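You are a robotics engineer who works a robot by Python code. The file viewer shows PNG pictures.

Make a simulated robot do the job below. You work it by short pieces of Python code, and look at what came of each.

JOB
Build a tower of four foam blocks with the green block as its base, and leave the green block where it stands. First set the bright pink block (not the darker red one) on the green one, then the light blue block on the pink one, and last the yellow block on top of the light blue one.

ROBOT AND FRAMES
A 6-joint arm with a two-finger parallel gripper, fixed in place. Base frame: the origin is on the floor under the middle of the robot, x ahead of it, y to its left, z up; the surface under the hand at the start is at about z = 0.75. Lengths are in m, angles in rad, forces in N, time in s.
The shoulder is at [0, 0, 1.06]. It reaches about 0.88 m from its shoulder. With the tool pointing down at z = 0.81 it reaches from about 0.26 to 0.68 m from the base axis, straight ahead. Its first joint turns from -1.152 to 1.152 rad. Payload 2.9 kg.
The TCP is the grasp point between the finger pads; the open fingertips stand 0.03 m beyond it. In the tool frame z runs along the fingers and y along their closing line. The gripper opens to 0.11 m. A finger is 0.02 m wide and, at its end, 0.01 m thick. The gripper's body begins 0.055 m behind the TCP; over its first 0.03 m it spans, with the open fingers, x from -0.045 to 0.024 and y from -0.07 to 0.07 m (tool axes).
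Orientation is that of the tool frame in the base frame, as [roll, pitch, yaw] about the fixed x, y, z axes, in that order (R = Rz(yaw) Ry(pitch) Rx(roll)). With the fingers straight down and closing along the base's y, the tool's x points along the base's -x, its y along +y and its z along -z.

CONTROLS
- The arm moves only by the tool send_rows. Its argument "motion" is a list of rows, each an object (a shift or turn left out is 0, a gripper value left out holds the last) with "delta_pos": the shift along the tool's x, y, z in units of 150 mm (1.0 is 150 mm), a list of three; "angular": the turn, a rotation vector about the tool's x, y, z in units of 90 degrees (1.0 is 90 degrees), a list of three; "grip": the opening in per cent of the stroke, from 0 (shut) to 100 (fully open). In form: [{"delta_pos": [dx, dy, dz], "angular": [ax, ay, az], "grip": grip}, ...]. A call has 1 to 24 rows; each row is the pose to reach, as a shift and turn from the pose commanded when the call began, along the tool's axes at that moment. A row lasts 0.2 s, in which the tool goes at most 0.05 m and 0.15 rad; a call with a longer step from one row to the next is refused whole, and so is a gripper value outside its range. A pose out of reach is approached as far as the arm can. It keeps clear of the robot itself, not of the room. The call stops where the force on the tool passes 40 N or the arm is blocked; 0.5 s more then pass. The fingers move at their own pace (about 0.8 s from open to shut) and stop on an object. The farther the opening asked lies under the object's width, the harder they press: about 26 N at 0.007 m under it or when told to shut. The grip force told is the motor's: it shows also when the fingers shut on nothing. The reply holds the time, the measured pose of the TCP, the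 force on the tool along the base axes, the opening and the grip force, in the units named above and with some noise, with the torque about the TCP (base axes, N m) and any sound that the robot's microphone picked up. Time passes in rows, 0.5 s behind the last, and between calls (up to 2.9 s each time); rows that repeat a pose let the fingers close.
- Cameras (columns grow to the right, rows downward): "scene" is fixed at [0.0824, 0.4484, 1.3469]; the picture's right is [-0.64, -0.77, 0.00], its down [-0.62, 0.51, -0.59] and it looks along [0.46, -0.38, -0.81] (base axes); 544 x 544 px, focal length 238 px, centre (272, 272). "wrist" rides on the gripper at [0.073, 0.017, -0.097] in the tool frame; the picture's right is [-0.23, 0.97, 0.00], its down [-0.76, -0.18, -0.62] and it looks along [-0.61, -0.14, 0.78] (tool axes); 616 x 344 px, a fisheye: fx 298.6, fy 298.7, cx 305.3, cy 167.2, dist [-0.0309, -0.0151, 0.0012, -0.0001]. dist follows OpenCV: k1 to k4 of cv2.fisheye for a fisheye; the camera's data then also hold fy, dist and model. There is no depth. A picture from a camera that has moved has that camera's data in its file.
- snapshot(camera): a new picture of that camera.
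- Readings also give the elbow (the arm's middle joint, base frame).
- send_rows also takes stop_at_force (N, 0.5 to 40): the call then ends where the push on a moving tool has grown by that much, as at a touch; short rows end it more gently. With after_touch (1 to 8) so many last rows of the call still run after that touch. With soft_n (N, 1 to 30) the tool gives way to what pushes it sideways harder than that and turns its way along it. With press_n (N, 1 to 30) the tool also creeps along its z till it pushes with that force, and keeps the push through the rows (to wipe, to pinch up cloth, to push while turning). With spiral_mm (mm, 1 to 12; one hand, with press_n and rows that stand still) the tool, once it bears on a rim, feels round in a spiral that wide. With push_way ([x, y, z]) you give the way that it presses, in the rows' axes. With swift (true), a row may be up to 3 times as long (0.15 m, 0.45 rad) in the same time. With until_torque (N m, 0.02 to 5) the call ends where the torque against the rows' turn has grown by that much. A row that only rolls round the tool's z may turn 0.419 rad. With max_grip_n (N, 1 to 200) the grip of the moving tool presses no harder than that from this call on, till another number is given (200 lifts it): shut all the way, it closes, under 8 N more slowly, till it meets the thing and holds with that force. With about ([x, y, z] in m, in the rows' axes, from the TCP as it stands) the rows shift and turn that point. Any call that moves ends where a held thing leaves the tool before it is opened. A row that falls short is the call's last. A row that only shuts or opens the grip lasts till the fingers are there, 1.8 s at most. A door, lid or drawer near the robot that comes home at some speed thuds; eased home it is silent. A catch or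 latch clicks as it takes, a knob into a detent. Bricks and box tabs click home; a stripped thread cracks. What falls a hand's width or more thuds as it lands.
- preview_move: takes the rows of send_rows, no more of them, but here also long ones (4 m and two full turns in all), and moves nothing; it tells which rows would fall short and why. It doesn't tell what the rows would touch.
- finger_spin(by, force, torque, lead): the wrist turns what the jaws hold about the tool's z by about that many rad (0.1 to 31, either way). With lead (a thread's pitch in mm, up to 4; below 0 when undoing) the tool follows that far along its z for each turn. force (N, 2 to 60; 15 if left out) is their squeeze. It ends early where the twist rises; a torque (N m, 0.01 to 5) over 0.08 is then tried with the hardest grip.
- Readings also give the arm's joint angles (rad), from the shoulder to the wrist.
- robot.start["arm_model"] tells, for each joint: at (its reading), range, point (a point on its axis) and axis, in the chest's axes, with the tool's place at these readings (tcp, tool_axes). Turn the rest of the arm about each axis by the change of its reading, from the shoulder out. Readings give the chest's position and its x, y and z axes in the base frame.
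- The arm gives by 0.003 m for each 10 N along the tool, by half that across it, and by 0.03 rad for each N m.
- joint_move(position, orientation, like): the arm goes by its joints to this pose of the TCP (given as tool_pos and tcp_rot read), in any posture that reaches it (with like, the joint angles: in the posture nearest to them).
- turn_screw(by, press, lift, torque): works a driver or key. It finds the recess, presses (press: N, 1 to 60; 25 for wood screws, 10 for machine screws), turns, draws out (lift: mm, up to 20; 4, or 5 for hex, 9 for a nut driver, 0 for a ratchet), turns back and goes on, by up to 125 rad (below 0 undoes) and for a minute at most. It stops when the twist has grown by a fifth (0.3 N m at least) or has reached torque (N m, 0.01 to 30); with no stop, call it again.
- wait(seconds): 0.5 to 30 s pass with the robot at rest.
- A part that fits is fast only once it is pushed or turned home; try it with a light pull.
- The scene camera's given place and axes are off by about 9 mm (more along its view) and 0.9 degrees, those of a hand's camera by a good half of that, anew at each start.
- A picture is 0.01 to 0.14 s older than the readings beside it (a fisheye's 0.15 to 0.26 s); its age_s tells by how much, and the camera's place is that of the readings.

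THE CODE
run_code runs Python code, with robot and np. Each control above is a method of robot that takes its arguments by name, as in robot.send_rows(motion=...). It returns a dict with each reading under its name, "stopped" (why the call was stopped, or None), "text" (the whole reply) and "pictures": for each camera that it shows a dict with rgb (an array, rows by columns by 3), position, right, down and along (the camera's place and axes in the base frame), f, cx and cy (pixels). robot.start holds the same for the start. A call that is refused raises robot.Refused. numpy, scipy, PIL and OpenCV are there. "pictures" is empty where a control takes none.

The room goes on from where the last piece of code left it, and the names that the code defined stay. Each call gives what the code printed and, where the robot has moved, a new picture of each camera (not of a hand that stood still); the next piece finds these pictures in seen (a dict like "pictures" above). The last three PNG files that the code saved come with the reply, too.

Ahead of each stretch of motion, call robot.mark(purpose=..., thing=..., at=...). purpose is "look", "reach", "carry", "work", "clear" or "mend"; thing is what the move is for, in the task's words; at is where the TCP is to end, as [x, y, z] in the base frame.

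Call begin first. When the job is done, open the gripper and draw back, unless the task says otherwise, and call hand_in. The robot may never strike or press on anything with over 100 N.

Request:
begin()

```text
The code runs in /workdir/runs/start0.
clock: 0.0
tool_pos: [0.3036, 0.2815, 1.0216]
tcp_rot: [-3.139, -0.001, -3.141]
contact_force: [-0.3, 0.2, -0.4]
torque: [-0.02, -0.02, -0.01]
width: 0.1099
gripper_force: 0.0
joint angles: [-0.747, 0.344, 0.0, 1.902, 0.0, 0.895, 0.747]
elbow: [0.1115, 0.1042, 1.3949]
chest position: [0.0005, 0.0004, 1.06]
chest axes: [[1.0, 0.0, 0.0], [0.0, 1.0, 0.0], [0.0, 0.0, 1.0]]
at 0 s; pictures: scene, wrist
```

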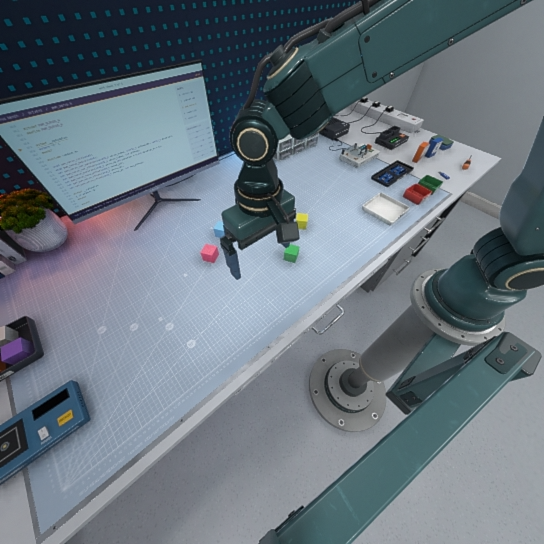

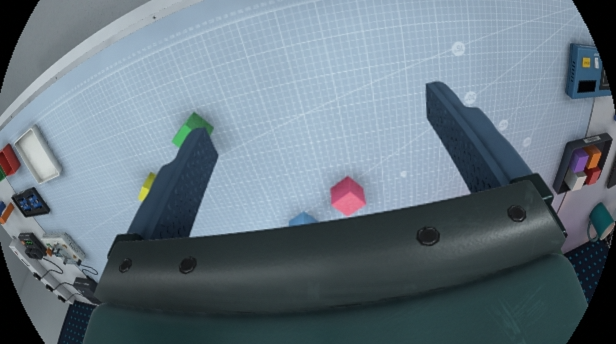

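```python
from PIL import Image
import cv2
s=robot.start
print(s.keys())
print(s['arm_model'])
for k,p in s['pictures'].items():
    print(k,{a:b for a,b in p.items() if a!='rgb'})
def crop(p,box,sc,name):
    im=Image.fromarray(p['rgb']).crop(box)
    im=im.resize((im.width*sc,im.height*sc),Image.BICUBIC); im.save(name)
crop(s['pictures']['scene'],(180,190,330,290),8,'a.png')
crop(s['pictures']['wrist'],(120,90,400,250),5,'b.png')
crop(s['pictures']['scene'],(0,0,544,544),2,'c.png')
```

```text
dict_keys(['stopped', 'text', 'clock', 'tool_pos', 'tcp_rot', 'contact_force', 'torque', 'width', 'gripper_force', 'joint angles', 'elbow', 'chest position', 'chest axes', 'pictures', 'arm_model'])
{'at': [-0.74665, 0.344, 0.0, 1.90311, 0.0, 0.89466, 0.74648], 'range': [[-1.11701, 1.11701], [-1.46608, 2.05949], [0.0, 0.0], [0.03491, 2.56563], [-1.46608, 1.46608], [-2.00713, 2.00713], [-3.00197, 3.00197]], 'point': [[0.0, 0.0, -0.119], [0.0, 0.0, 0.0], [0.0273, 0.0252, 0.1037], [0.111, 0.1027, 0.3359], [0.2687, 0.2487, 0.2007], [0.3034, 0.2808, 0.1628], [0.3034, 0.2807, 0.0968]], 'axis': [[0.0, 0.0, -1.0], [-0.6792, 0.734, 0.0], [0.0, 0.0, 0.0], [-0.6792, 0.734, 0.0], [-0.4594, -0.4251, -0.7799], [-0.6792, 0.734, 0.0], [-0.0001, -0.0001, -1.0]], 'slides': [False, False, False, False, False, False, False], 'tcp': [0.3034, 0.2807, -0.0382], 'tool_axes': [[-1.0, -0.0001, 0.0001], [-0.0001, 1.0, -0.0001], [-0.0001, -0.0001, -1.0]]}
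scene {'position': array([0.0824, 0.4484, 1.3469]), 'right': array([-0.6376, -0.7704,  0.    ]), 'down': array([-0.6215,  0.5144, -0.5909]), 'along': array([ 0.4552, -0.3767, -0.8068]), 'f': 237.8, 'cx': 272.0, 'cy': 272.0, 'age_s': 0.039}
wrist {'position': array([0.2312, 0.2975, 1.1186]), 'right': array([ 2.264e-01,  9.741e-01, -6.000e-04]), 'down': array([ 0.7621, -0.1767,  0.6229]), 'along': array([ 0.6065, -0.1415, -0.7823]), 'f': 298.6, 'cx': 305.3, 'cy': 167.2, 'fy': 298.7, 'dist': array([-0.0309, -0.0151,  0.0012, -0.0001]), 'model': 'fisheye', 'age_s': 0.177}
at 0 s; pictures: a.png, b.png, c.png
```

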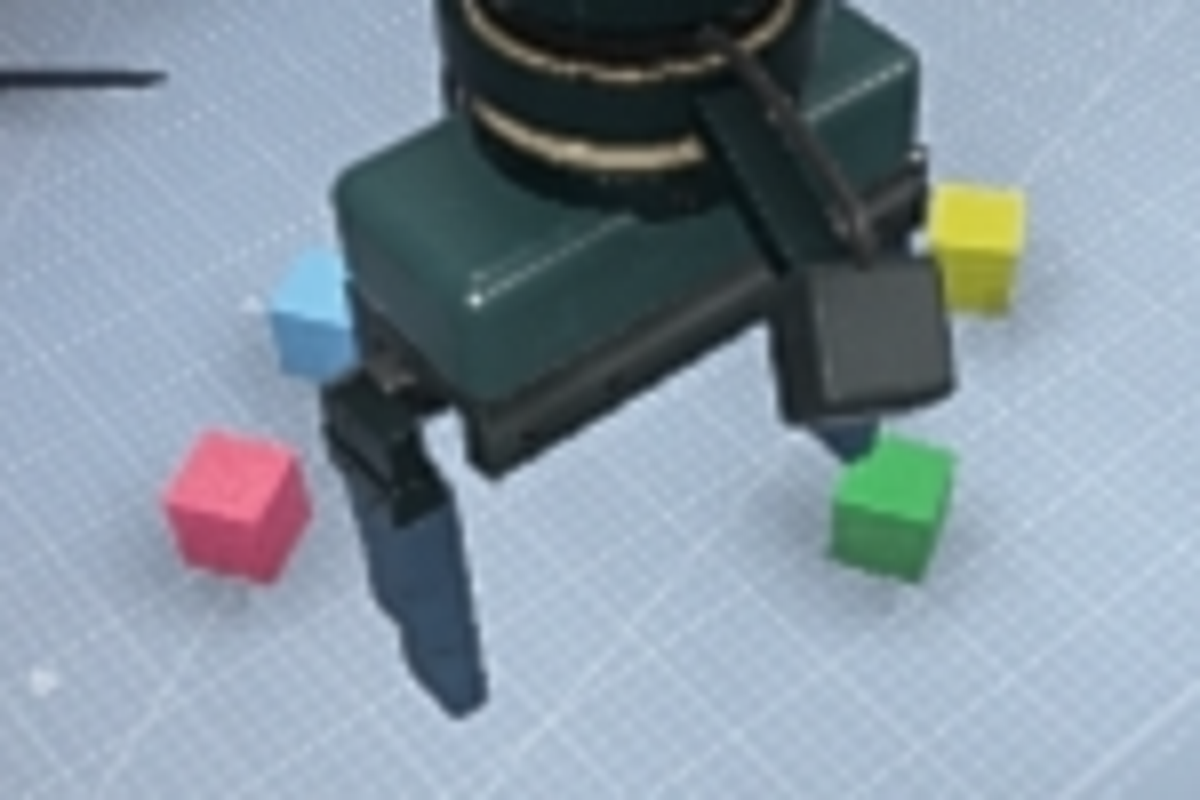

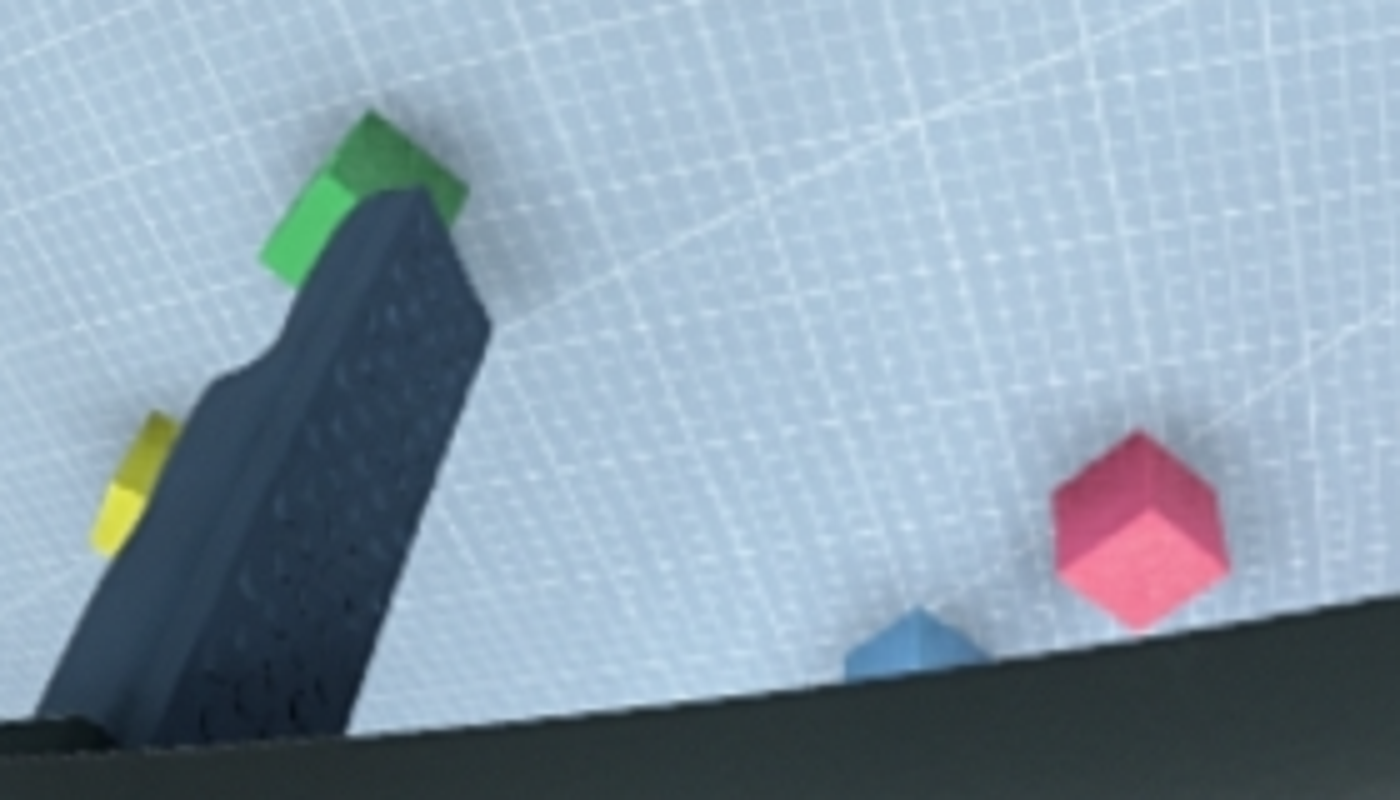

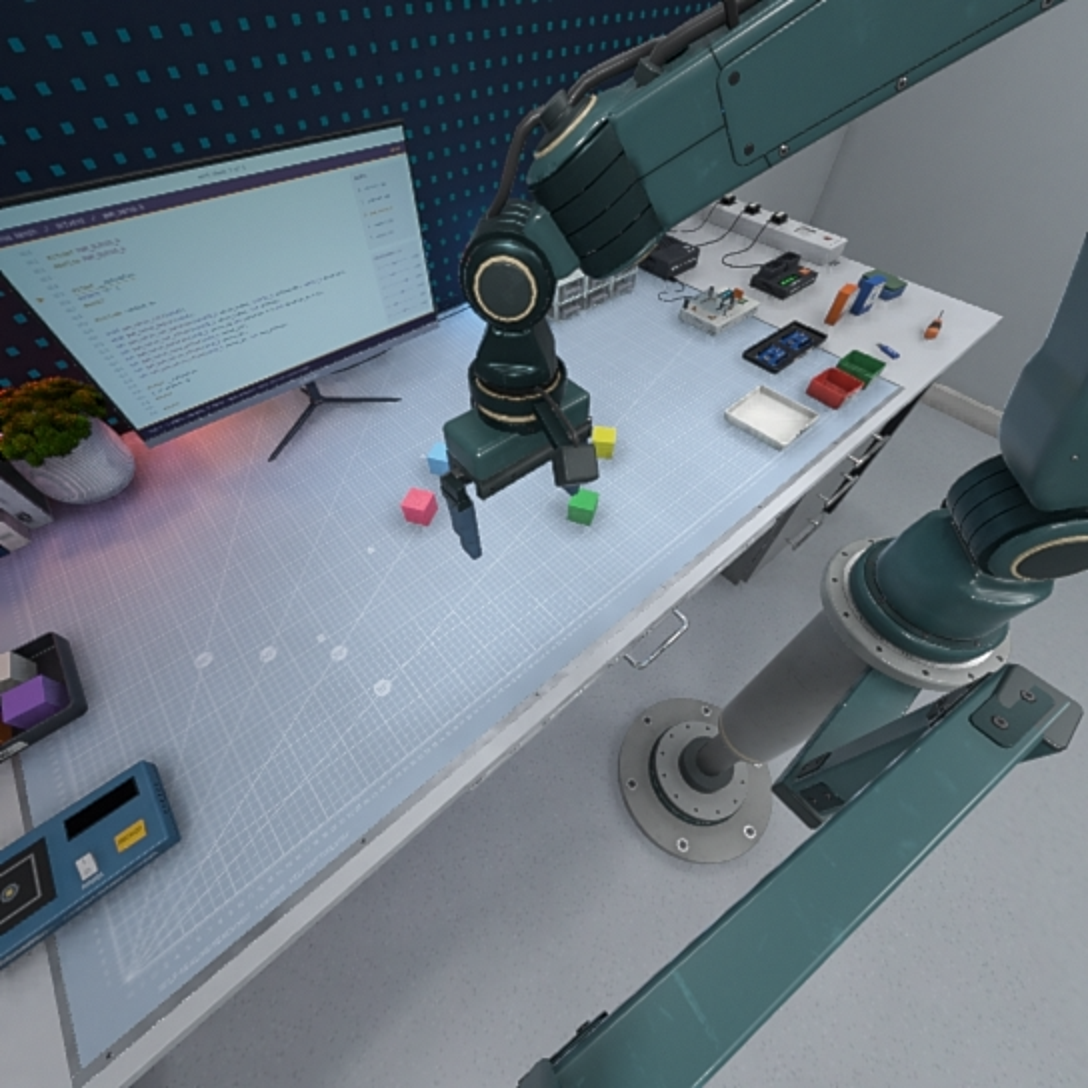

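```python
from scipy.spatial.transform import Rotation as Rot
from scipy.optimize import least_squares
def camR(p): 
    R=np.array([p['right'],p['down'],p['along']]).T
    u,_,v=np.linalg.svd(R); return u@v
def proj(p,X,dr=None,dt=None):
    X=np.atleast_2d(X); R=camR(p); t=np.array(p['position'])
    if dt is not None: t=t+R@dt
    if dr is not None: R=R@Rot.from_rotvec(dr).as_matrix()
    c=(X-t)@R
    if p.get('model')=='fisheye':
        r=np.hypot(c[:,0],c[:,1]); th=np.arctan2(r,c[:,2]); k=p['dist']
        td=th*(1+k[0]*th**2+k[1]*th**4+k[2]*th**6+k[3]*th**8)
        return np.c_[p['cx']+p['f']*td*c[:,0]/r, p['cy']+p['fy']*td*c[:,1]/r]
    return np.c_[p['cx']+p['f']*c[:,0]/c[:,2], p['cy']+p['f']*c[:,1]/c[:,2]]
def ray(p,uv):
    if p.get('model')=='fisheye':
        x=(uv[0]-p['cx'])/p['f']; y=(uv[1]-p['cy'])/p['fy']; td=np.hypot(x,y); th=td; k=p['dist']
        for _ in range(20): th=td/(1+k[0]*th**2+k[1]*th**4+k[2]*th**6+k[3]*th**8)
        d=np.array([np.sin(th)*x/td,np.sin(th)*y/td,np.cos(th)])
    else:
        d=np.array([(uv[0]-p['cx'])/p['f'],(uv[1]-p['cy'])/p['f'],1]); d/=np.linalg.norm(d)
    return camR(p)@d
def hit(p,uv,z):
    d=ray(p,uv); t=np.array(p['position']); return t+d*(z-t[2])/d[2]
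S0=s['pictures']['scene']; W0=s['pictures']['wrist']
def un(pt,box,sc): return np.array([box[0]+pt[0]/sc-0.5, box[1]+pt[1]/sc-0.5])
bs=(180,190); bw=(120,90)
for nm,pts,z in [('pink top',[(207,428),(298,448),(255,520),(162,497)],.78),('pink bot',[(187,565),(272,587),(313,515)],.75),('green top',[(880,432),(957,452),(922,524),(832,498)],.78),('green bot',[(828,558),(918,583)],.75),('yel top',[(935,185),(1024,190),(1020,252),(928,245)],.78),('yel bot',[(1005,315)],.75),('blue top',[(305,247),(268,310)],.78),('blue bot',[(285,372)],.75)]:
    print(nm,[hit(S0,un(q,bs,8),z).round(4) for q in pts])
for nm,pts,z in [('pink top',[(1148,508),(1230,570),(1140,634),(1057,573)],.78),('pink bot',[(1052,495),(1138,427),(1217,490)],.75),('green top',[(325,173),(260,260)],.78),('green bot',[(371,108),(470,188)],.75),('blue bot',[(918,605),(845,657)],.75),('yel',[(158,408)],.75),('yel top',[(112,483),(90,545)],.78)]:
    print(nm,[hit(W0,un(q,bw,5),z).round(4) for q in pts])
crop(W0,(536,110,616,220),8,'a.png')
crop(S0,(0,300,80,390),8,'b.png')
```

```text
pink top [array([0.63  , 0.2759, 0.78  ]), array([0.597 , 0.2533, 0.78  ]), array([0.5752, 0.2864, 0.78  ]), array([0.6088, 0.3084, 0.78  ])]
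pink bot [array([0.5981, 0.3113, 0.75  ]), array([0.5665, 0.2909, 0.75  ]), array([0.5884, 0.258 , 0.75  ])]
green top [array([0.4543, 0.0671, 0.78  ]), array([0.4265, 0.0506, 0.78  ]), array([0.4076, 0.0871, 0.78  ]), array([0.4401, 0.1053, 0.78  ])]
green bot [array([0.4359, 0.1096, 0.75  ]), array([0.4032, 0.0903, 0.75  ])]
yel top [array([ 0.5511, -0.0539,  0.78  ]), array([ 0.523 , -0.0825,  0.78  ]), array([ 0.4947, -0.0521,  0.78  ]), array([ 0.5238, -0.0242,  0.78  ])]
yel bot [array([ 0.4912, -0.0442,  0.75  ])]
blue top [array([0.6973, 0.1875, 0.78  ]), array([0.6734, 0.2208, 0.78  ])]
blue bot [array([0.6664, 0.2234, 0.75  ])]
pink top [array([0.5558, 0.2922, 0.78  ]), array([0.5902, 0.3153, 0.78  ]), array([0.6139, 0.282 , 0.78  ]), array([0.5776, 0.2594, 0.78  ])]
pink bot [array([0.5709, 0.2608, 0.75  ]), array([0.5479, 0.2933, 0.75  ]), array([0.5819, 0.316 , 0.75  ])]
green top [array([0.3815, 0.0904, 0.78  ]), array([0.4027, 0.0563, 0.78  ])]
green bot [array([0.3787, 0.0962, 0.75  ]), array([0.4123, 0.1155, 0.75  ])]
blue bot [array([0.6131, 0.2044, 0.75  ]), array([0.6349, 0.1712, 0.75  ])]
yel [array([ 0.4637, -0.038 ,  0.75  ])]
yel top [array([ 0.4705, -0.05  ,  0.78  ]), array([ 0.4957, -0.0797,  0.78  ])]
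at 0 s; pictures: a.png, b.png
```

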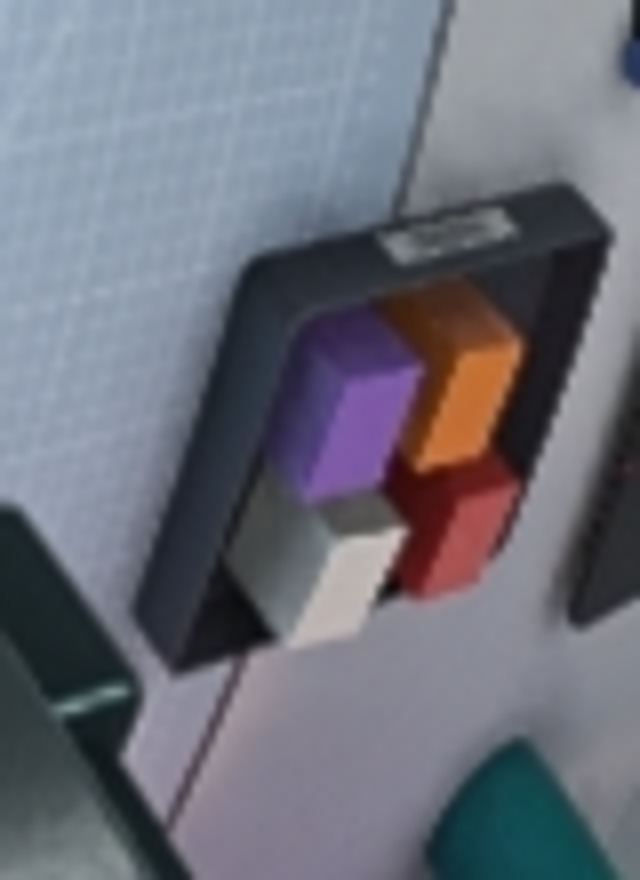

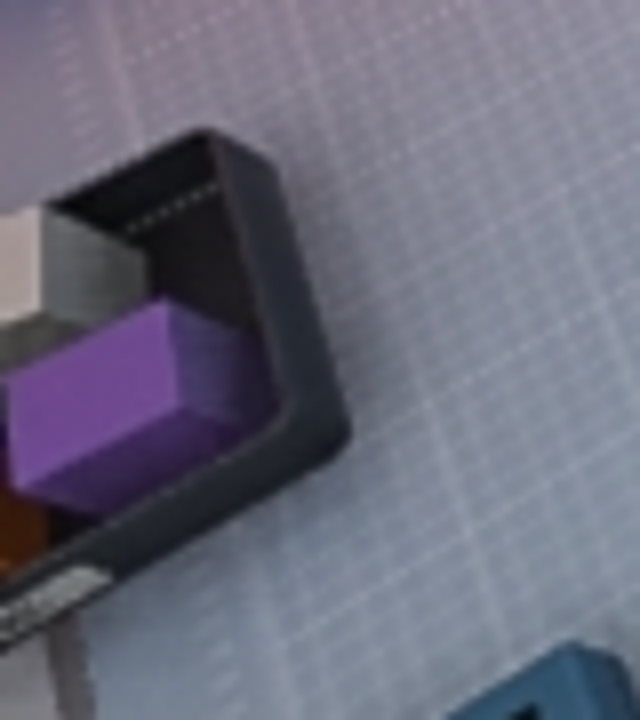

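```python
names=['pink','green','blue','yellow']
sg=np.array([[-1,-1],[1,-1],[1,1],[-1,1]])
def cube(x,y,yaw,z0,a,h=None):
    h=a if h is None else h
    c,s_=np.cos(yaw),np.sin(yaw)
    xy=(sg*a/2)@np.array([[c,s_],[-s_,c]])+[x,y]
    return np.r_[np.c_[xy,np.full(4,z0)],np.c_[xy,np.full(4,z0+h)]]
# corner idx: 0 (-,-),1 (+,-),2 (+,+),3 (-,+); +4 top
obs=[]
def add(p,cam,nm,d,box,sc,sig=0.4):
    for i,q in d.items(): obs.append((p,cam,nm,i,un(q,box,sc),sig))
add(S0,'s','pink',{6:(207,428),5:(298,448),4:(255,520),7:(162,497),3:(187,565),0:(272,587),1:(313,515)},bs,8)
obs.clear()
# with yaw~34deg: (-,-) is low x & lowish y
def auto(p,cam,nm,top,bot,box,sc,guess,sig=0.4,off=(0,0)):
    C=cube(*guess,0.75,0.04)
    for pts,z,o in((top,.79,4),(bot,.75,0)):
        for q in pts:
            uv=un(q,box,sc); X=hit(p,uv,z)
            i=np.argmin(np.linalg.norm(C[o:o+4,:2]+off-X[:2],axis=1))+o
            obs.append((p,cam,nm,i,uv,sig))
G={'pink':(.576,.288,.59),'green':(.405,.089,.52),'blue':(.641,.199,.58),'yellow':(.49,-.04,.72)}
o=(0.02,-0.003)
auto(S0,'s','pink',[(207,428),(298,448),(255,520),(162,497)],[(187,565),(272,587),(313,515)],bs,8,G['pink'],off=o)
auto(S0,'s','green',[(880,432),(957,452),(922,524),(832,498)],[(828,558),(918,583)],bs,8,G['green'],off=o)
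auto(S0,'s','yellow',[(935,185),(1024,190),(1020,252),(928,245)],[(1005,315)],bs,8,G['yellow'],off=o)
auto(S0,'s','blue',[(305,247),(268,310)],[(285,372)],bs,8,G['blue'],off=o)
auto(W0,'w','pink',[(1148,508),(1230,570),(1140,634),(1057,573)],[(1052,495),(1138,427),(1217,490)],bw,5,G['pink'])
auto(W0,'w','green',[(325,173),(260,260)],[(371,108),(470,188)],bw,5,G['green'])
auto(W0,'w','blue',[],[(918,605),(845,657)],bw,5,G['blue'])
auto(W0,'w','yellow',[(112,483),(90,545)],[(158,408)],bw,5,G['yellow'])
print([(o_[1],o_[2],o_[3]) for o_ in obs])
def unpack(v):
    return dict(s=(v[0:3],v[3:6]),w=(v[6:9],v[9:12]),z=v[12],a=v[13],h=v[14],B={n:v[15+3*i:18+3*i] for i,n in enumerate(names)})
def res(v):
    u=unpack(v); r=[]
    for p,cam,nm,i,uv,sig in obs:
        X=cube(*u['B'][nm],u['z'],u['a'],u['h'])[i]
        r+=list((proj(p,X,*u[cam])[0]-uv)/sig)
    r+=list(v[0:3]/0.010)+list(v[3:6]/[.005,.005,.009])+list(v[6:9]/.006)+list(v[9:12]/[.003,.003,.005])+[(v[12]-.75)/.01,(v[13]-.04)/.01,(v[14]-v[13])/.003]
    return np.array(r)
v0=np.r_[np.zeros(12),.75,.04,.04,np.concatenate([G[n] for n in names])]
def solve(v0):
    f=least_squares(res,v0,x_scale=0.01); sd=np.sqrt(np.diag(np.linalg.inv(f.jac.T@f.jac)))
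    np.set_printoptions(precision=4,suppress=True)
    print('cost',f.cost,len(f.fun)); print(unpack(f.x)); print('sd',unpack(sd)); return f.x
v=solve(v0)

def Rdown(yaw,lean=0.):
    # fingers down, -x of tool along heading yaw; lean>0 tips the fingers outward along the heading
    return Rot.from_euler('z',yaw).as_matrix()@Rot.from_euler('y',-lean).as_matrix()@np.diag([-1.,1,-1])
cmd={'p':np.array([0.3036,0.2812,1.0218]),'R':Rdown(0)}
def row(p,R,g=None):
    d={'delta_pos':list(map(float,cmd['R'].T@(np.array(p)-cmd['p'])/0.15)),'angular':list(map(float,Rot.from_matrix(cmd['R'].T@R).as_rotvec()/(np.pi/2)))}
    if g is not None: d['grip']=float(g)
    return d
u=unpack(v)
for n in ['pink','blue']:
  for z in (0.89,0.85,0.788):
    b=u['B'][n]
    print(n,z,robot.preview_move(motion=[row([b[0],b[1],z],Rdown(b[2]))])['text'])
```

```text
[('s', 'pink', np.int64(5)), ('s', 'pink', np.int64(4)), ('s', 'pink', np.int64(7)), ('s', 'pink', np.int64(6)), ('s', 'pink', np.int64(2)), ('s', 'pink', np.int64(3)), ('s', 'pink', np.int64(0)), ('s', 'green', np.int64(5)), ('s', 'green', np.int64(4)), ('s', 'green', np.int64(7)), ('s', 'green', np.int64(6)), ('s', 'green', np.int64(2)), ('s', 'green', np.int64(3)), ('s', 'yellow', np.int64(5)), ('s', 'yellow', np.int64(4)), ('s', 'yellow', np.int64(7)), ('s', 'yellow', np.int64(6)), ('s', 'yellow', np.int64(3)), ('s', 'blue', np.int64(5)), ('s', 'blue', np.int64(6)), ('s', 'blue', np.int64(2)), ('w', 'pink', np.int64(7)), ('w', 'pink', np.int64(6)), ('w', 'pink', np.int64(5)), ('w', 'pink', np.int64(4)), ('w', 'pink', np.int64(0)), ('w', 'pink', np.int64(3)), ('w', 'pink', np.int64(2)), ('w', 'green', np.int64(7)), ('w', 'green', np.int64(4)), ('w', 'green', np.int64(3)), ('w', 'green', np.int64(2)), ('w', 'blue', np.int64(3)), ('w',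 'blue', np.int64(0)), ('w', 'yellow', np.int64(7)), ('w', 'yellow', np.int64(4)), ('w', 'yellow', np.int64(3))]
cost 35.671612709911884 89
{'s': (array([-0.0092,  0.0118,  0.0061]), array([ 0.0017,  0.0065, -0.0047])), 'w': (array([ 0.0035, -0.0021, -0.0062]), array([-0.0004,  0.0019,  0.0033])), 'z': np.float64(0.7577027149575429), 'a': np.float64(0.038158253962775945), 'h': np.float64(0.03781111044930701), 'B': {'pink': array([0.5673, 0.2865, 0.5934]), 'green': array([0.4033, 0.0914, 0.5109]), 'blue': array([0.6306, 0.2002, 0.5944]), 'yellow': array([ 0.4883, -0.0356,  0.7135])}}
sd {'s': (array([0.0055, 0.0055, 0.0051]), array([0.0038, 0.0037, 0.0073])), 'w': (array([0.0051, 0.0048, 0.0048]), array([0.0028, 0.0028, 0.0041])), 'z': np.float64(0.00804955256900468), 'a': np.float64(0.0008166934183917447), 'h': np.float64(0.0008713681393143778), 'B': {'pink': array([0.0083, 0.0037, 0.0109]), 'green': array([0.0056, 0.0057, 0.013 ]), 'blue': array([0.0096, 0.0046, 0.0218]), 'yellow': array([0.0071, 0.0082, 0.0185])}}
pink 0.89 every row is in reach
pink 0.85 every row is in reach
pink 0.788 every row is in reach
blue 0.89 every row is in reach
blue 0.85 every row is in reach
blue 0.788 every row is in reach
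at 0 s; pictures: scene, wrist
```

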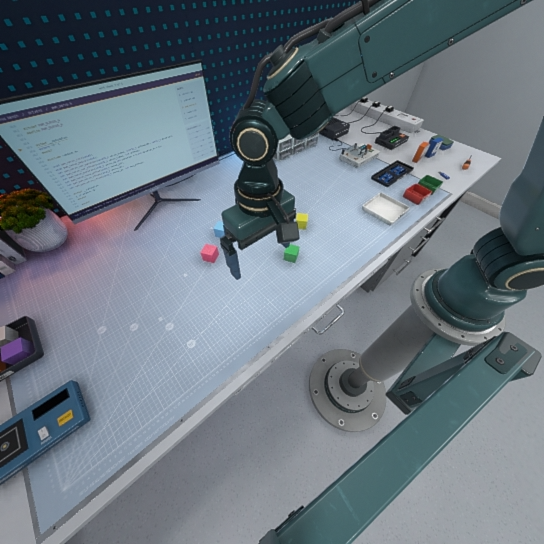

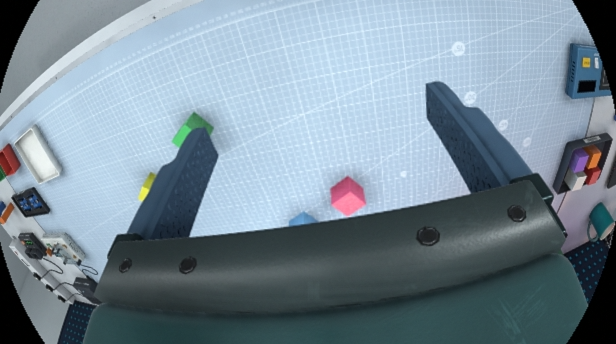

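```python
from scipy.spatial.transform import Slerp
cmd['g']=100.
def rounded(pts,rad=0.04,n=40):
    pts=[np.array(p,float) for p in pts]; out=[pts[0]]
    for i in range(1,len(pts)-1):
        a,b,c=pts[i-1:i+2]
        la,lc=np.linalg.norm(a-b),np.linalg.norm(c-b)
        ra=min(rad,la*(0.6 if i==1 else 0.5)); rc=min(rad,lc*(0.9 if i==len(pts)-2 else 0.5))
        p0=b+(a-b)/la*ra; p2=b+(c-b)/lc*rc
        for t in np.linspace(0,1,n): out.append((1-t)**2*p0+2*t*(1-t)*b+t*t*p2)
    out.append(pts[-1]); return np.array(out)
def plan(pts,R=None,g=None,vmax=0.21,rad=0.05,rot_span=(0,1),g_span=(0.1,0.8),nmin=3):
    R=cmd['R'] if R is None else R
    P=rounded([cmd['p']]+list(pts),rad); L=np.r_[0,np.cumsum(np.linalg.norm(np.diff(P,axis=0),axis=1))]
    sl=Slerp([0,1],Rot.from_matrix([cmd['R'],R]))
    for n in range(nmin,25):
        k=np.arange(n)+0.5; w=np.minimum(1,np.minimum(k,n-k)/2.5); w=np.sin(w*np.pi/2); sN=np.cumsum(w)/w.sum()
        ps=np.array([[np.interp(x*L[-1],L,P[:,j]) for j in range(3)] for x in sN])
        fr=np.clip((sN-rot_span[0])/(rot_span[1]-rot_span[0]),0,1)
        ang=np.linalg.norm(Rot.from_matrix(cmd['R'].T@R).as_rotvec())
        if np.max(np.diff(np.r_[0,sN]))*L[-1]<=vmax*0.2 and np.max(np.diff(np.r_[0,fr]))*ang<=0.13: break
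    Rs=sl(fr).as_matrix()
    gs=[None]*n if g is None else cmd['g']+(g-cmd['g'])*np.clip((sN-g_span[0])/(g_span[1]-g_span[0]),0,1)
    return list(zip(ps,Rs,gs))
def run(tr,**kw):
    r=robot.send_rows(motion=[row(*t) for t in tr],**kw)
    if r['stopped'] is None:
        cmd['p']=np.array(tr[-1][0]); cmd['R']=tr[-1][1]
    else:
        cmd['p']=np.array(r['tool_pos']); cmd['R']=tr[-1][1]
    gs=[t[2] for t in tr if t[2] is not None]
    if gs: cmd['g']=gs[-1]
    print(r['text']); print('cmd',cmd['p'])
    return r
b=u['B']['pink']
robot.mark(purpose='reach',thing='bright pink block',at=[0.570,0.287,0.792])
r1=run(plan([[0.570,0.287,0.905],[0.570,0.287,0.862]],Rdown(0.593),g=68,rad=0.06))
```

```text
clock: 2.5
tool_pos: [0.569, 0.2859, 0.8608]
tcp_rot: [3.14, -0.001, -2.547]
contact_force: [0.5, -0.7, -0.4]
torque: [-0.02, -0.03, 0.01]
width: 0.075
gripper_force: 0.0
joint angles: [-0.464, 1.15, 0.0, 0.908, -0.002, 1.086, -0.129]
elbow: [0.3082, 0.1561, 1.1851]
joints allow a turn about the tool's z of: [3.142, -2.793]
chest position: [0.0005, 0.0004, 1.06]
chest axes: [[1.0, 0.0, 0.0], [0.0, 1.0, 0.0], [0.0, 0.0, 1.0]]
cmd [0.57  0.287 0.862]
at 2 s; pictures: scene, wrist
```

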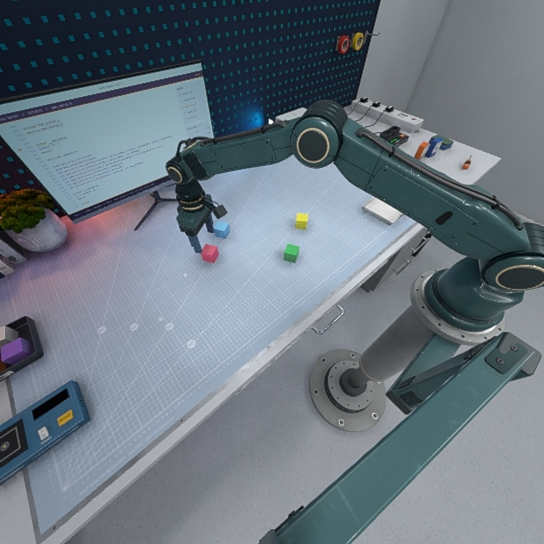

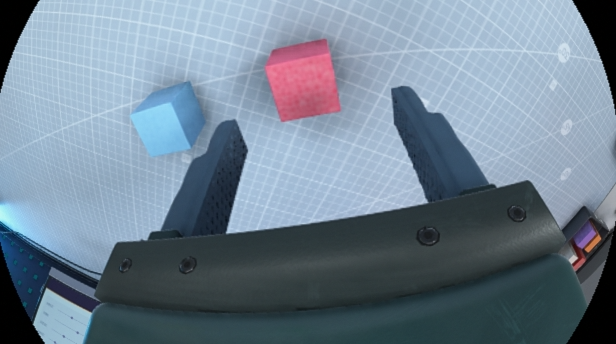

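```python
W1=seen['wrist']; S1=seen['scene']
print({a:b for a,b in W1.items() if a!='rgb'})
print({a:b for a,b in r1['pictures'].get('wrist',{}).items() if a!='rgb'})
crop(W1,(120,25,360,170),6,'a.png')
crop(S1,(180,200,320,275),10,'b.png')
```

```text
{'position': array([0.4997, 0.2576, 0.9579]), 'right': array([-0.3593,  0.9332,  0.0014]), 'down': array([0.7313, 0.2805, 0.6217]), 'along': array([ 0.5797,  0.2244, -0.7833]), 'f': 298.6, 'cx': 305.3, 'cy': 167.2, 'fy': 298.7, 'dist': array([-0.0309, -0.0151,  0.0012, -0.0001]), 'model': 'fisheye', 'age_s': 0.17}
{}
at 2 s; pictures: a.png, b.png
```

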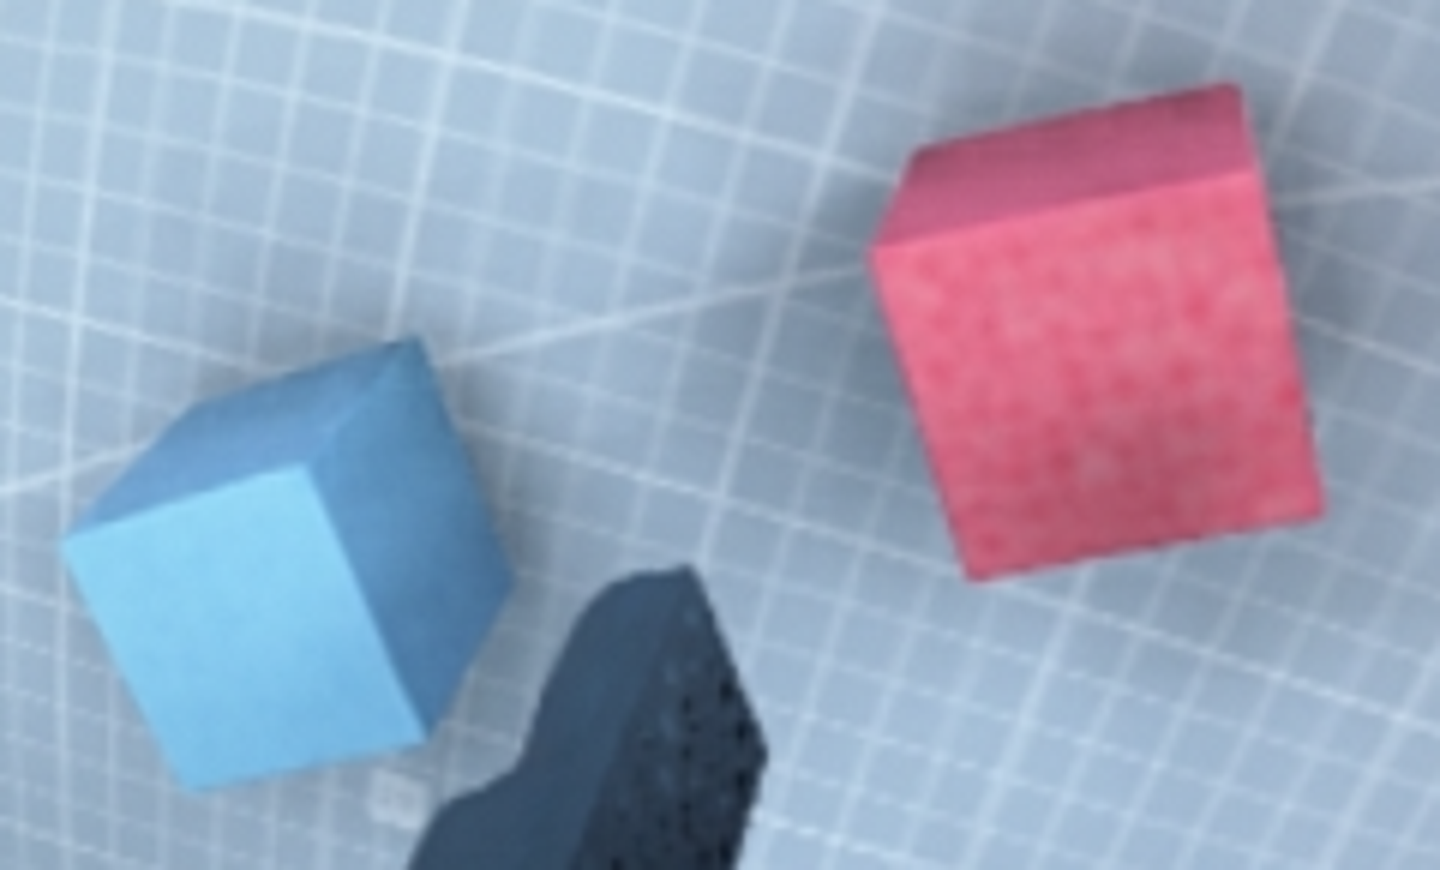

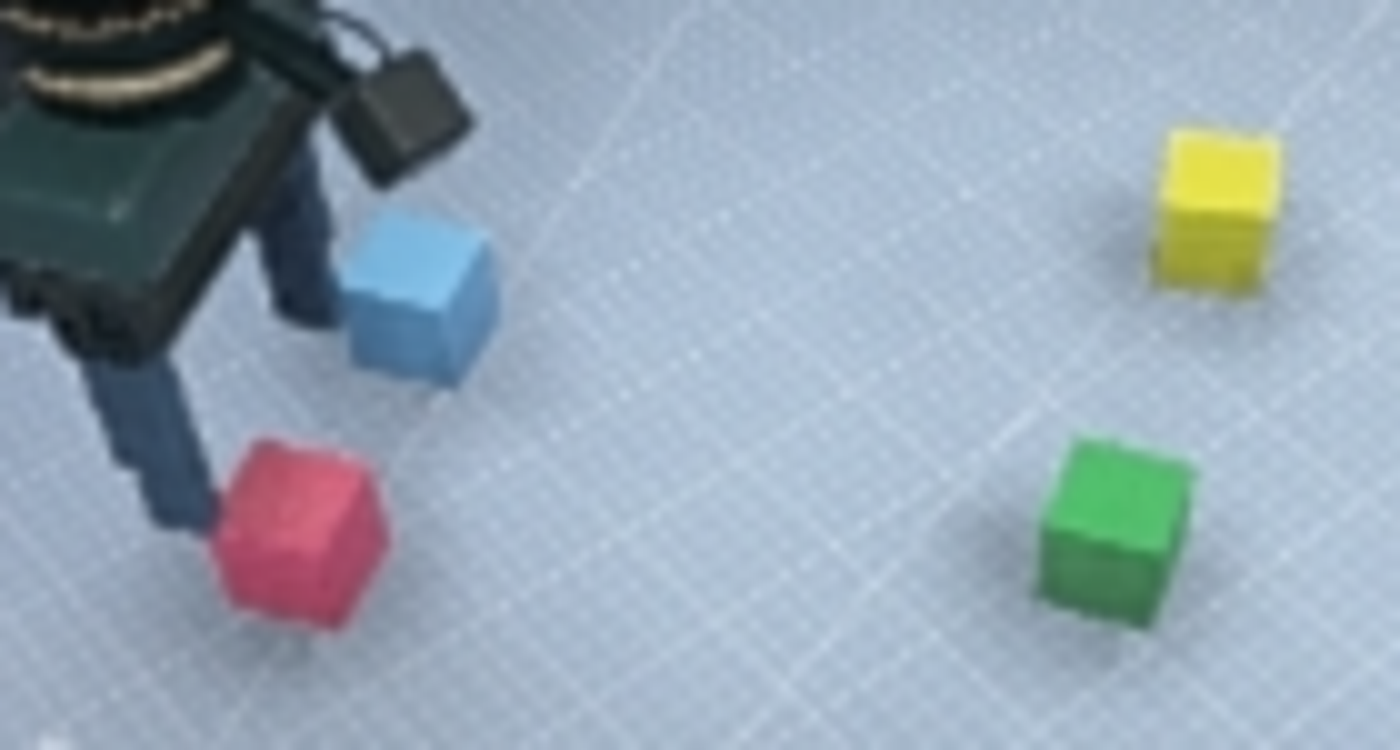

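```python
def auto2(p,cam,nm,top,bot,box,sc,sig=0.4):
    u=unpack(v); C=proj(p,cube(*u['B'][nm],u['z'],u['a'],u['h']),*u[cam])
    for pts,o in((top,4),(bot,0)):
        for q in pts:
            uv=un(q,box,sc); i=np.argmin(np.linalg.norm(C[o:o+4]-uv,axis=1))+o
            obs.append((p,cam,nm,i,uv,sig))
auto2(W1,'w','pink',[(870,250),(1255,168),(1326,516),(968,583)],[(915,150),(1240,82)],(120,25),6)
auto2(W1,'w','blue',[(60,543),(305,463),(428,742),(192,795)],[(192,406),(415,335),(516,582)],(120,25),6)
auto2(S1,'s','blue',[(388,208),(490,232),(443,307),(340,287)],[(352,365),(455,390),(500,315)],(180,200),10)
auto2(S1,'s','green',[(1075,436),(1196,465),(1168,555),(1038,522)],[(1035,595),(1150,630)],(180,200),10)
auto2(S1,'s','yellow',[(1170,128),(1282,137),(1276,215),(1160,205)],[(1153,286),(1258,296)],(180,200),10)
v=solve(v); u=unpack(v)
print(res(v)[:-15].reshape(-1,2)[37:50]*0.4)
def toolpose(r): return np.array(r['tool_pos']),Rot.from_euler('xyz',r['tcp_rot']).as_matrix()
from PIL import ImageDraw
def show(p,box,sc,name,ptsets):
    im=Image.fromarray(p['rgb']).crop(box); im=im.resize((im.width*sc,im.height*sc),Image.BICUBIC); d=ImageDraw.Draw(im)
    for pts,col in ptsets:
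        for q in pts:
            x=(q[0]+.5-box[0])*sc; y=(q[1]+.5-box[1])*sc; d.ellipse([x-3,y-3,x+3,y+3],outline=col,width=2)
    im.save(name)
def tips(r):
    t,R=toolpose(r); w=r['width']/2
    return np.array([[x,y,0.03] for x in(-.01,.01) for y in(-w,w)])@R.T+t
show(W1,(190,70,460,200),5,'a.png',[(proj(W1,tips(r1)),'red'),(proj(W1,tips(r1),*u['w']),'yellow')])
show(W0,(160,60,480,200),4,'b.png',[(proj(W0,tips(s)),'red'),(proj(W0,tips(s),*u['w']),'yellow')])
show(S0,(180,190,330,290),8,'c.png',[(proj(S0,tips(s)),'red'),(proj(S0,tips(s),*u['s']),'yellow')])
```

```text
cost 58.02543247716561 153
{'s': (array([-0.0062,  0.0172,  0.0033]), array([ 0.0025,  0.0079, -0.0101])), 'w': (array([ 0.0086, -0.0107, -0.0101]), array([-0.0024,  0.0037,  0.0046])), 'z': np.float64(0.7475085985447386), 'a': np.float64(0.03911833276524889), 'h': np.float64(0.038837557124527716), 'B': {'pink': array([0.5739, 0.2803, 0.5889]), 'green': array([0.4071, 0.0798, 0.52  ]), 'blue': array([0.6389, 0.1921, 0.5736]), 'yellow': array([ 0.4945, -0.0514,  0.7234])}}
sd {'s': (array([0.0043, 0.0044, 0.0042]), array([0.0034, 0.0034, 0.0038])), 'w': (array([0.0024, 0.0032, 0.0041]), array([0.0023, 0.0023, 0.0033])), 'z': np.float64(0.0036139857767602947), 'a': np.float64(0.00028492463501469077), 'h': np.float64(0.00035643982567760567), 'B': {'pink': array([0.0021, 0.0022, 0.006 ]), 'green': array([0.0027, 0.003 , 0.0112]), 'blue': array([0.0026, 0.0027, 0.0065]), 'yellow': array([0.0034, 0.0038, 0.0151])}}
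[[ 0.0216  0.2718]
 [ 0.43    0.2701]
 [-0.1496 -0.2546]
 [ 0.2782 -0.3226]
 [-0.0349  0.1267]
 [-0.3966  0.0516]
 [-0.2735  0.0355]
 [-0.2151 -0.0936]
 [ 0.2848 -0.2925]
 [-0.681  -0.1642]
 [-0.5208  0.619 ]
 [ 0.6384 -0.2161]
 [ 0.3476  0.1514]]
at 2 s; pictures: a.png, b.png, c.png
```

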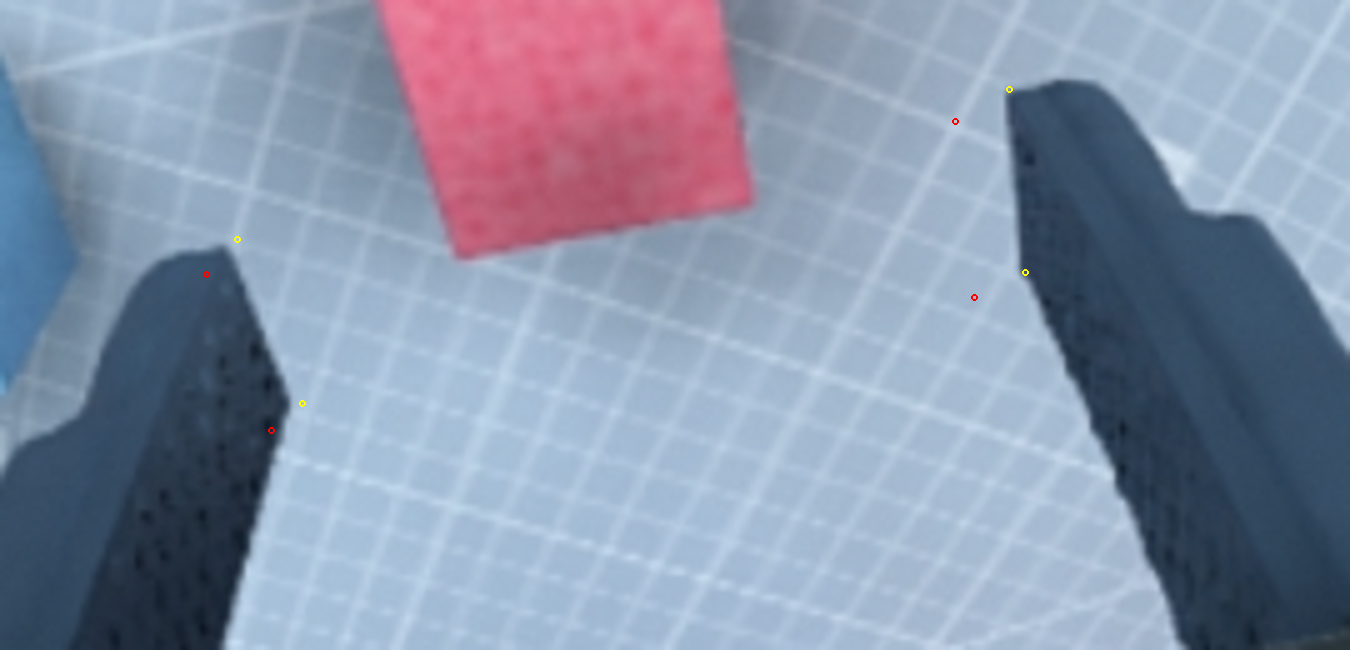

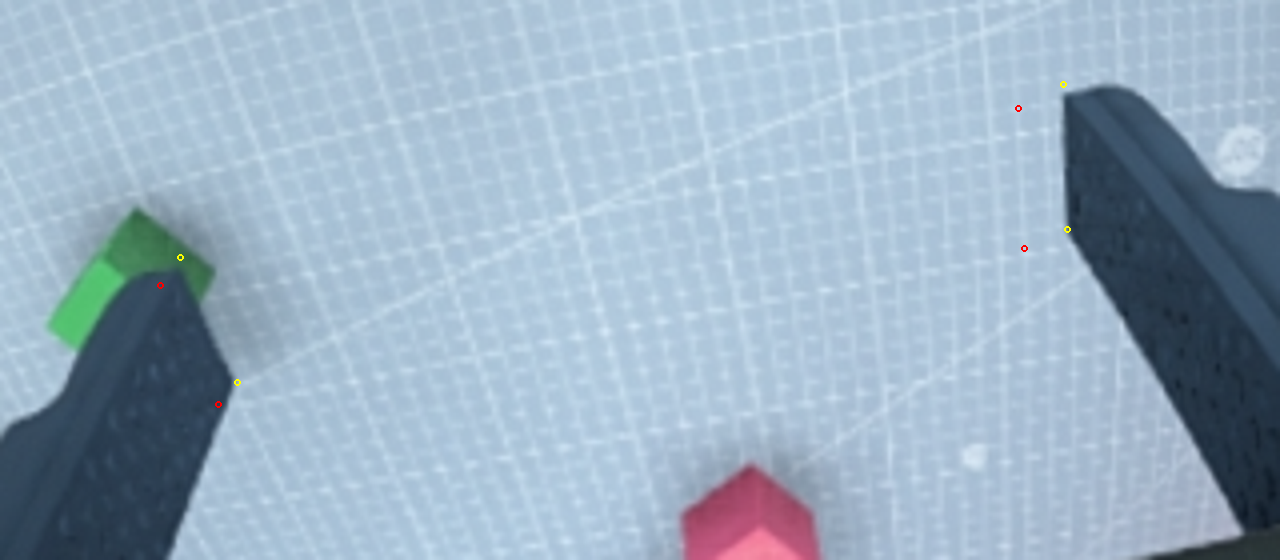

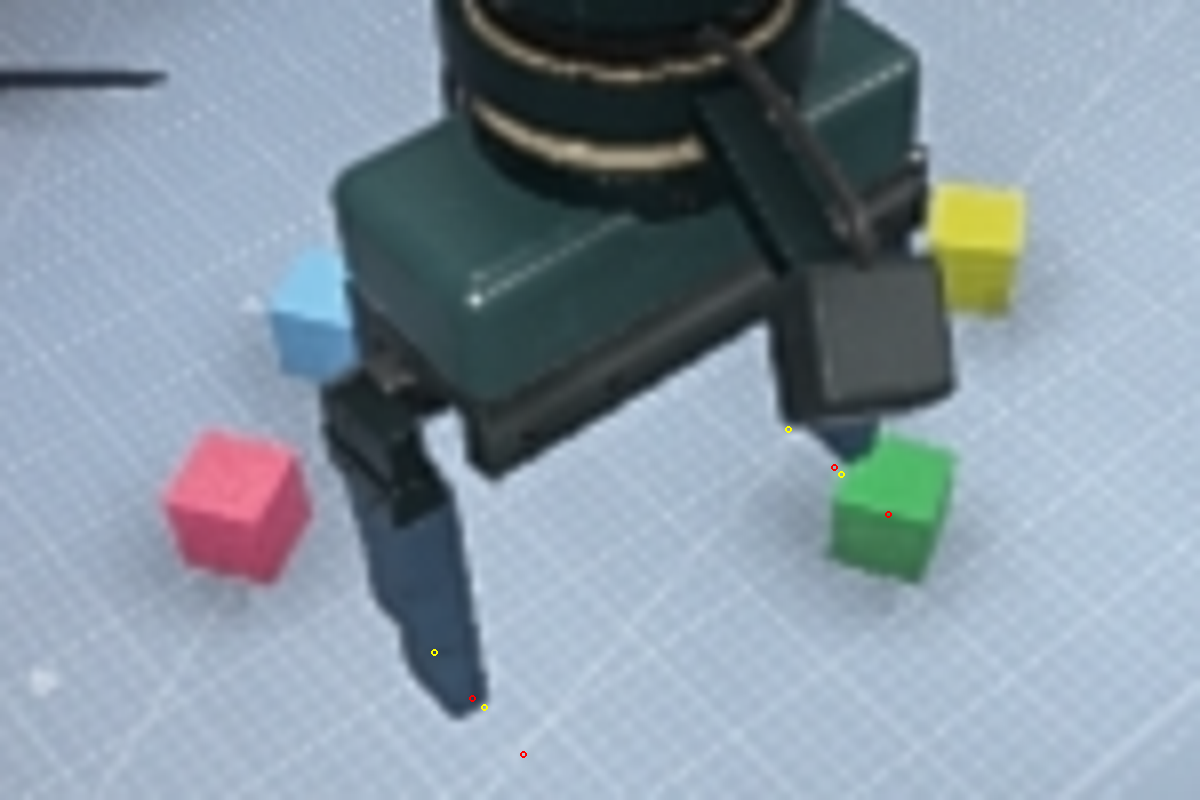

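```python
fobs=[]
T=tips(r1) # order: (-x,-y),(-x,+y),(+x,-y),(+x,+y)
for X,q in zip(T,[(291,404),(1021,270),(227,245),(1006,92)]): fobs.append((W1,'w',X,un(q,(190,70),5),1.0))
T=tips(s)
for X,q in zip(T,[(234,381),(1067,231),(178,267),(1063,93)]): fobs.append((W0,'w',X,un(q,(160,60),4),1.0))
fobs.append((S0,'s',T[2],un((846,466),bs,8),1.0)); fobs.append((S0,'s',T[3],un((488,703),bs,8),1.0))
res0=res
def res(v):
    u=unpack(v); r=[(proj(p,X,*u[c])[0]-uv)/sg_ for p,c,X,uv,sg_ in fobs]
    return np.r_[res0(v),np.concatenate(r)]
v=solve(v); u=unpack(v)
b=u['B']['pink']
if np.linalg.norm(b[:2]-[.574,.280])<0.005 and abs(u['z']-.749)<.005:
    zg=0.790
    tgt=np.array([b[0]+0.0007,b[1]+0.0007,zg])
    robot.mark(purpose='reach',thing='bright pink block',at=list(map(float,tgt)))
    tr=plan([tgt+[0,0,.04],tgt],Rdown(b[2]),vmax=0.12,rad=0.02)
    tr+=[(tgt,Rdown(b[2]),None),(tgt,Rdown(b[2]),0.)]
    r2=run(tr,max_grip_n=10)
```

```text
cost 64.05639702605316 173
{'s': (array([-0.0053,  0.0181,  0.0034]), array([ 0.0015,  0.0092, -0.0092])), 'w': (array([ 0.0089, -0.011 , -0.0101]), array([-0.0018,  0.0032,  0.0051])), 'z': np.float64(0.747057440595503), 'a': np.float64(0.039076430971586654), 'h': np.float64(0.038794168549976304), 'B': {'pink': array([0.5735, 0.2807, 0.5888]), 'green': array([0.407 , 0.0805, 0.5203]), 'blue': array([0.6385, 0.1926, 0.5736]), 'yellow': array([ 0.4943, -0.0508,  0.7231])}}
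sd {'s': (array([0.0031, 0.0028, 0.0026]), array([0.0022, 0.0022, 0.0018])), 'w': (array([0.0015, 0.0011, 0.0025]), array([0.0003, 0.0003, 0.0005])), 'z': np.float64(0.0011780277765562205), 'a': np.float64(0.00020180228753807414), 'h': np.float64(0.00033476616306802963), 'B': {'pink': array([0.0004, 0.0002, 0.0044]), 'green': array([0.0008, 0.0009, 0.0104]), 'blue': array([0.0008, 0.0005, 0.0051]), 'yellow': array([0.0013, 0.0014, 0.0146])}}
clock: 6.3
tool_pos: [0.5735, 0.2809, 0.7896]
tcp_rot: [3.14, -0.001, -2.554]
contact_force: [-0.7, 0.5, -0.3]
mean force: [0.03, -0.03, -0.03]
torque: [0.01, 0.01, 0.01]
width: 0.0399
gripper_force: 9.1
joint angles: [-0.454, 1.286, 0.0, 0.855, -0.002, 1.002, -0.131]
elbow: [0.3243, 0.1579, 1.1334]
joints allow a turn about the tool's z of: [3.142, -2.793]
chest position: [0.0005, 0.0004, 1.06]
chest axes: [[1.0, 0.0, 0.0], [0.0, 1.0, 0.0], [0.0, 0.0, 1.0]]
cmd [0.5742 0.2814 0.79  ]
at 6 s; pictures: scene, wrist
```

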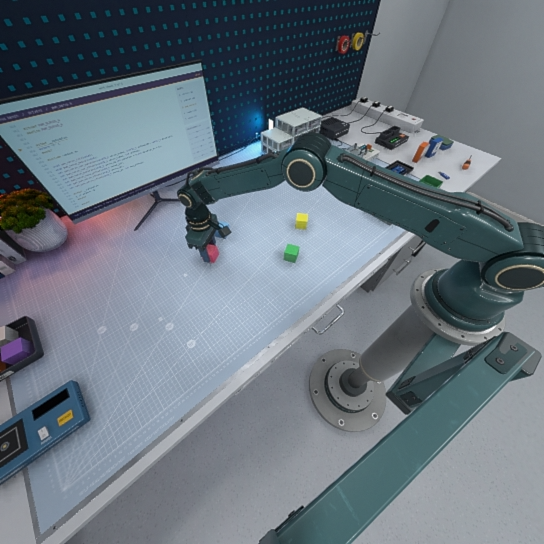

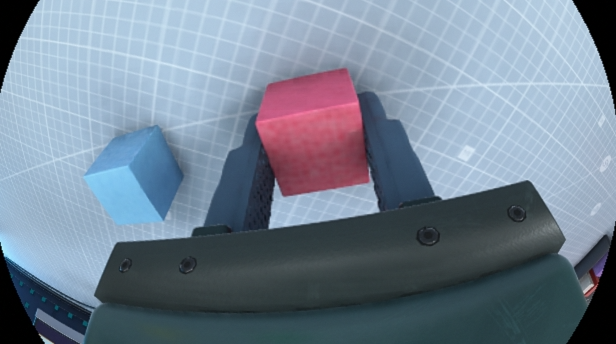

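```python
W2=seen['wrist']; S2=seen['scene']
show(W2,(70,55,390,235),5,'a.png',[(proj(W2,cube(*u['B'][n],u['z'],u['a'],u['h']),*u['w']),'yellow') for n in ('pink','blue')])
```

```text
at 6 s; pictures: a.png
```

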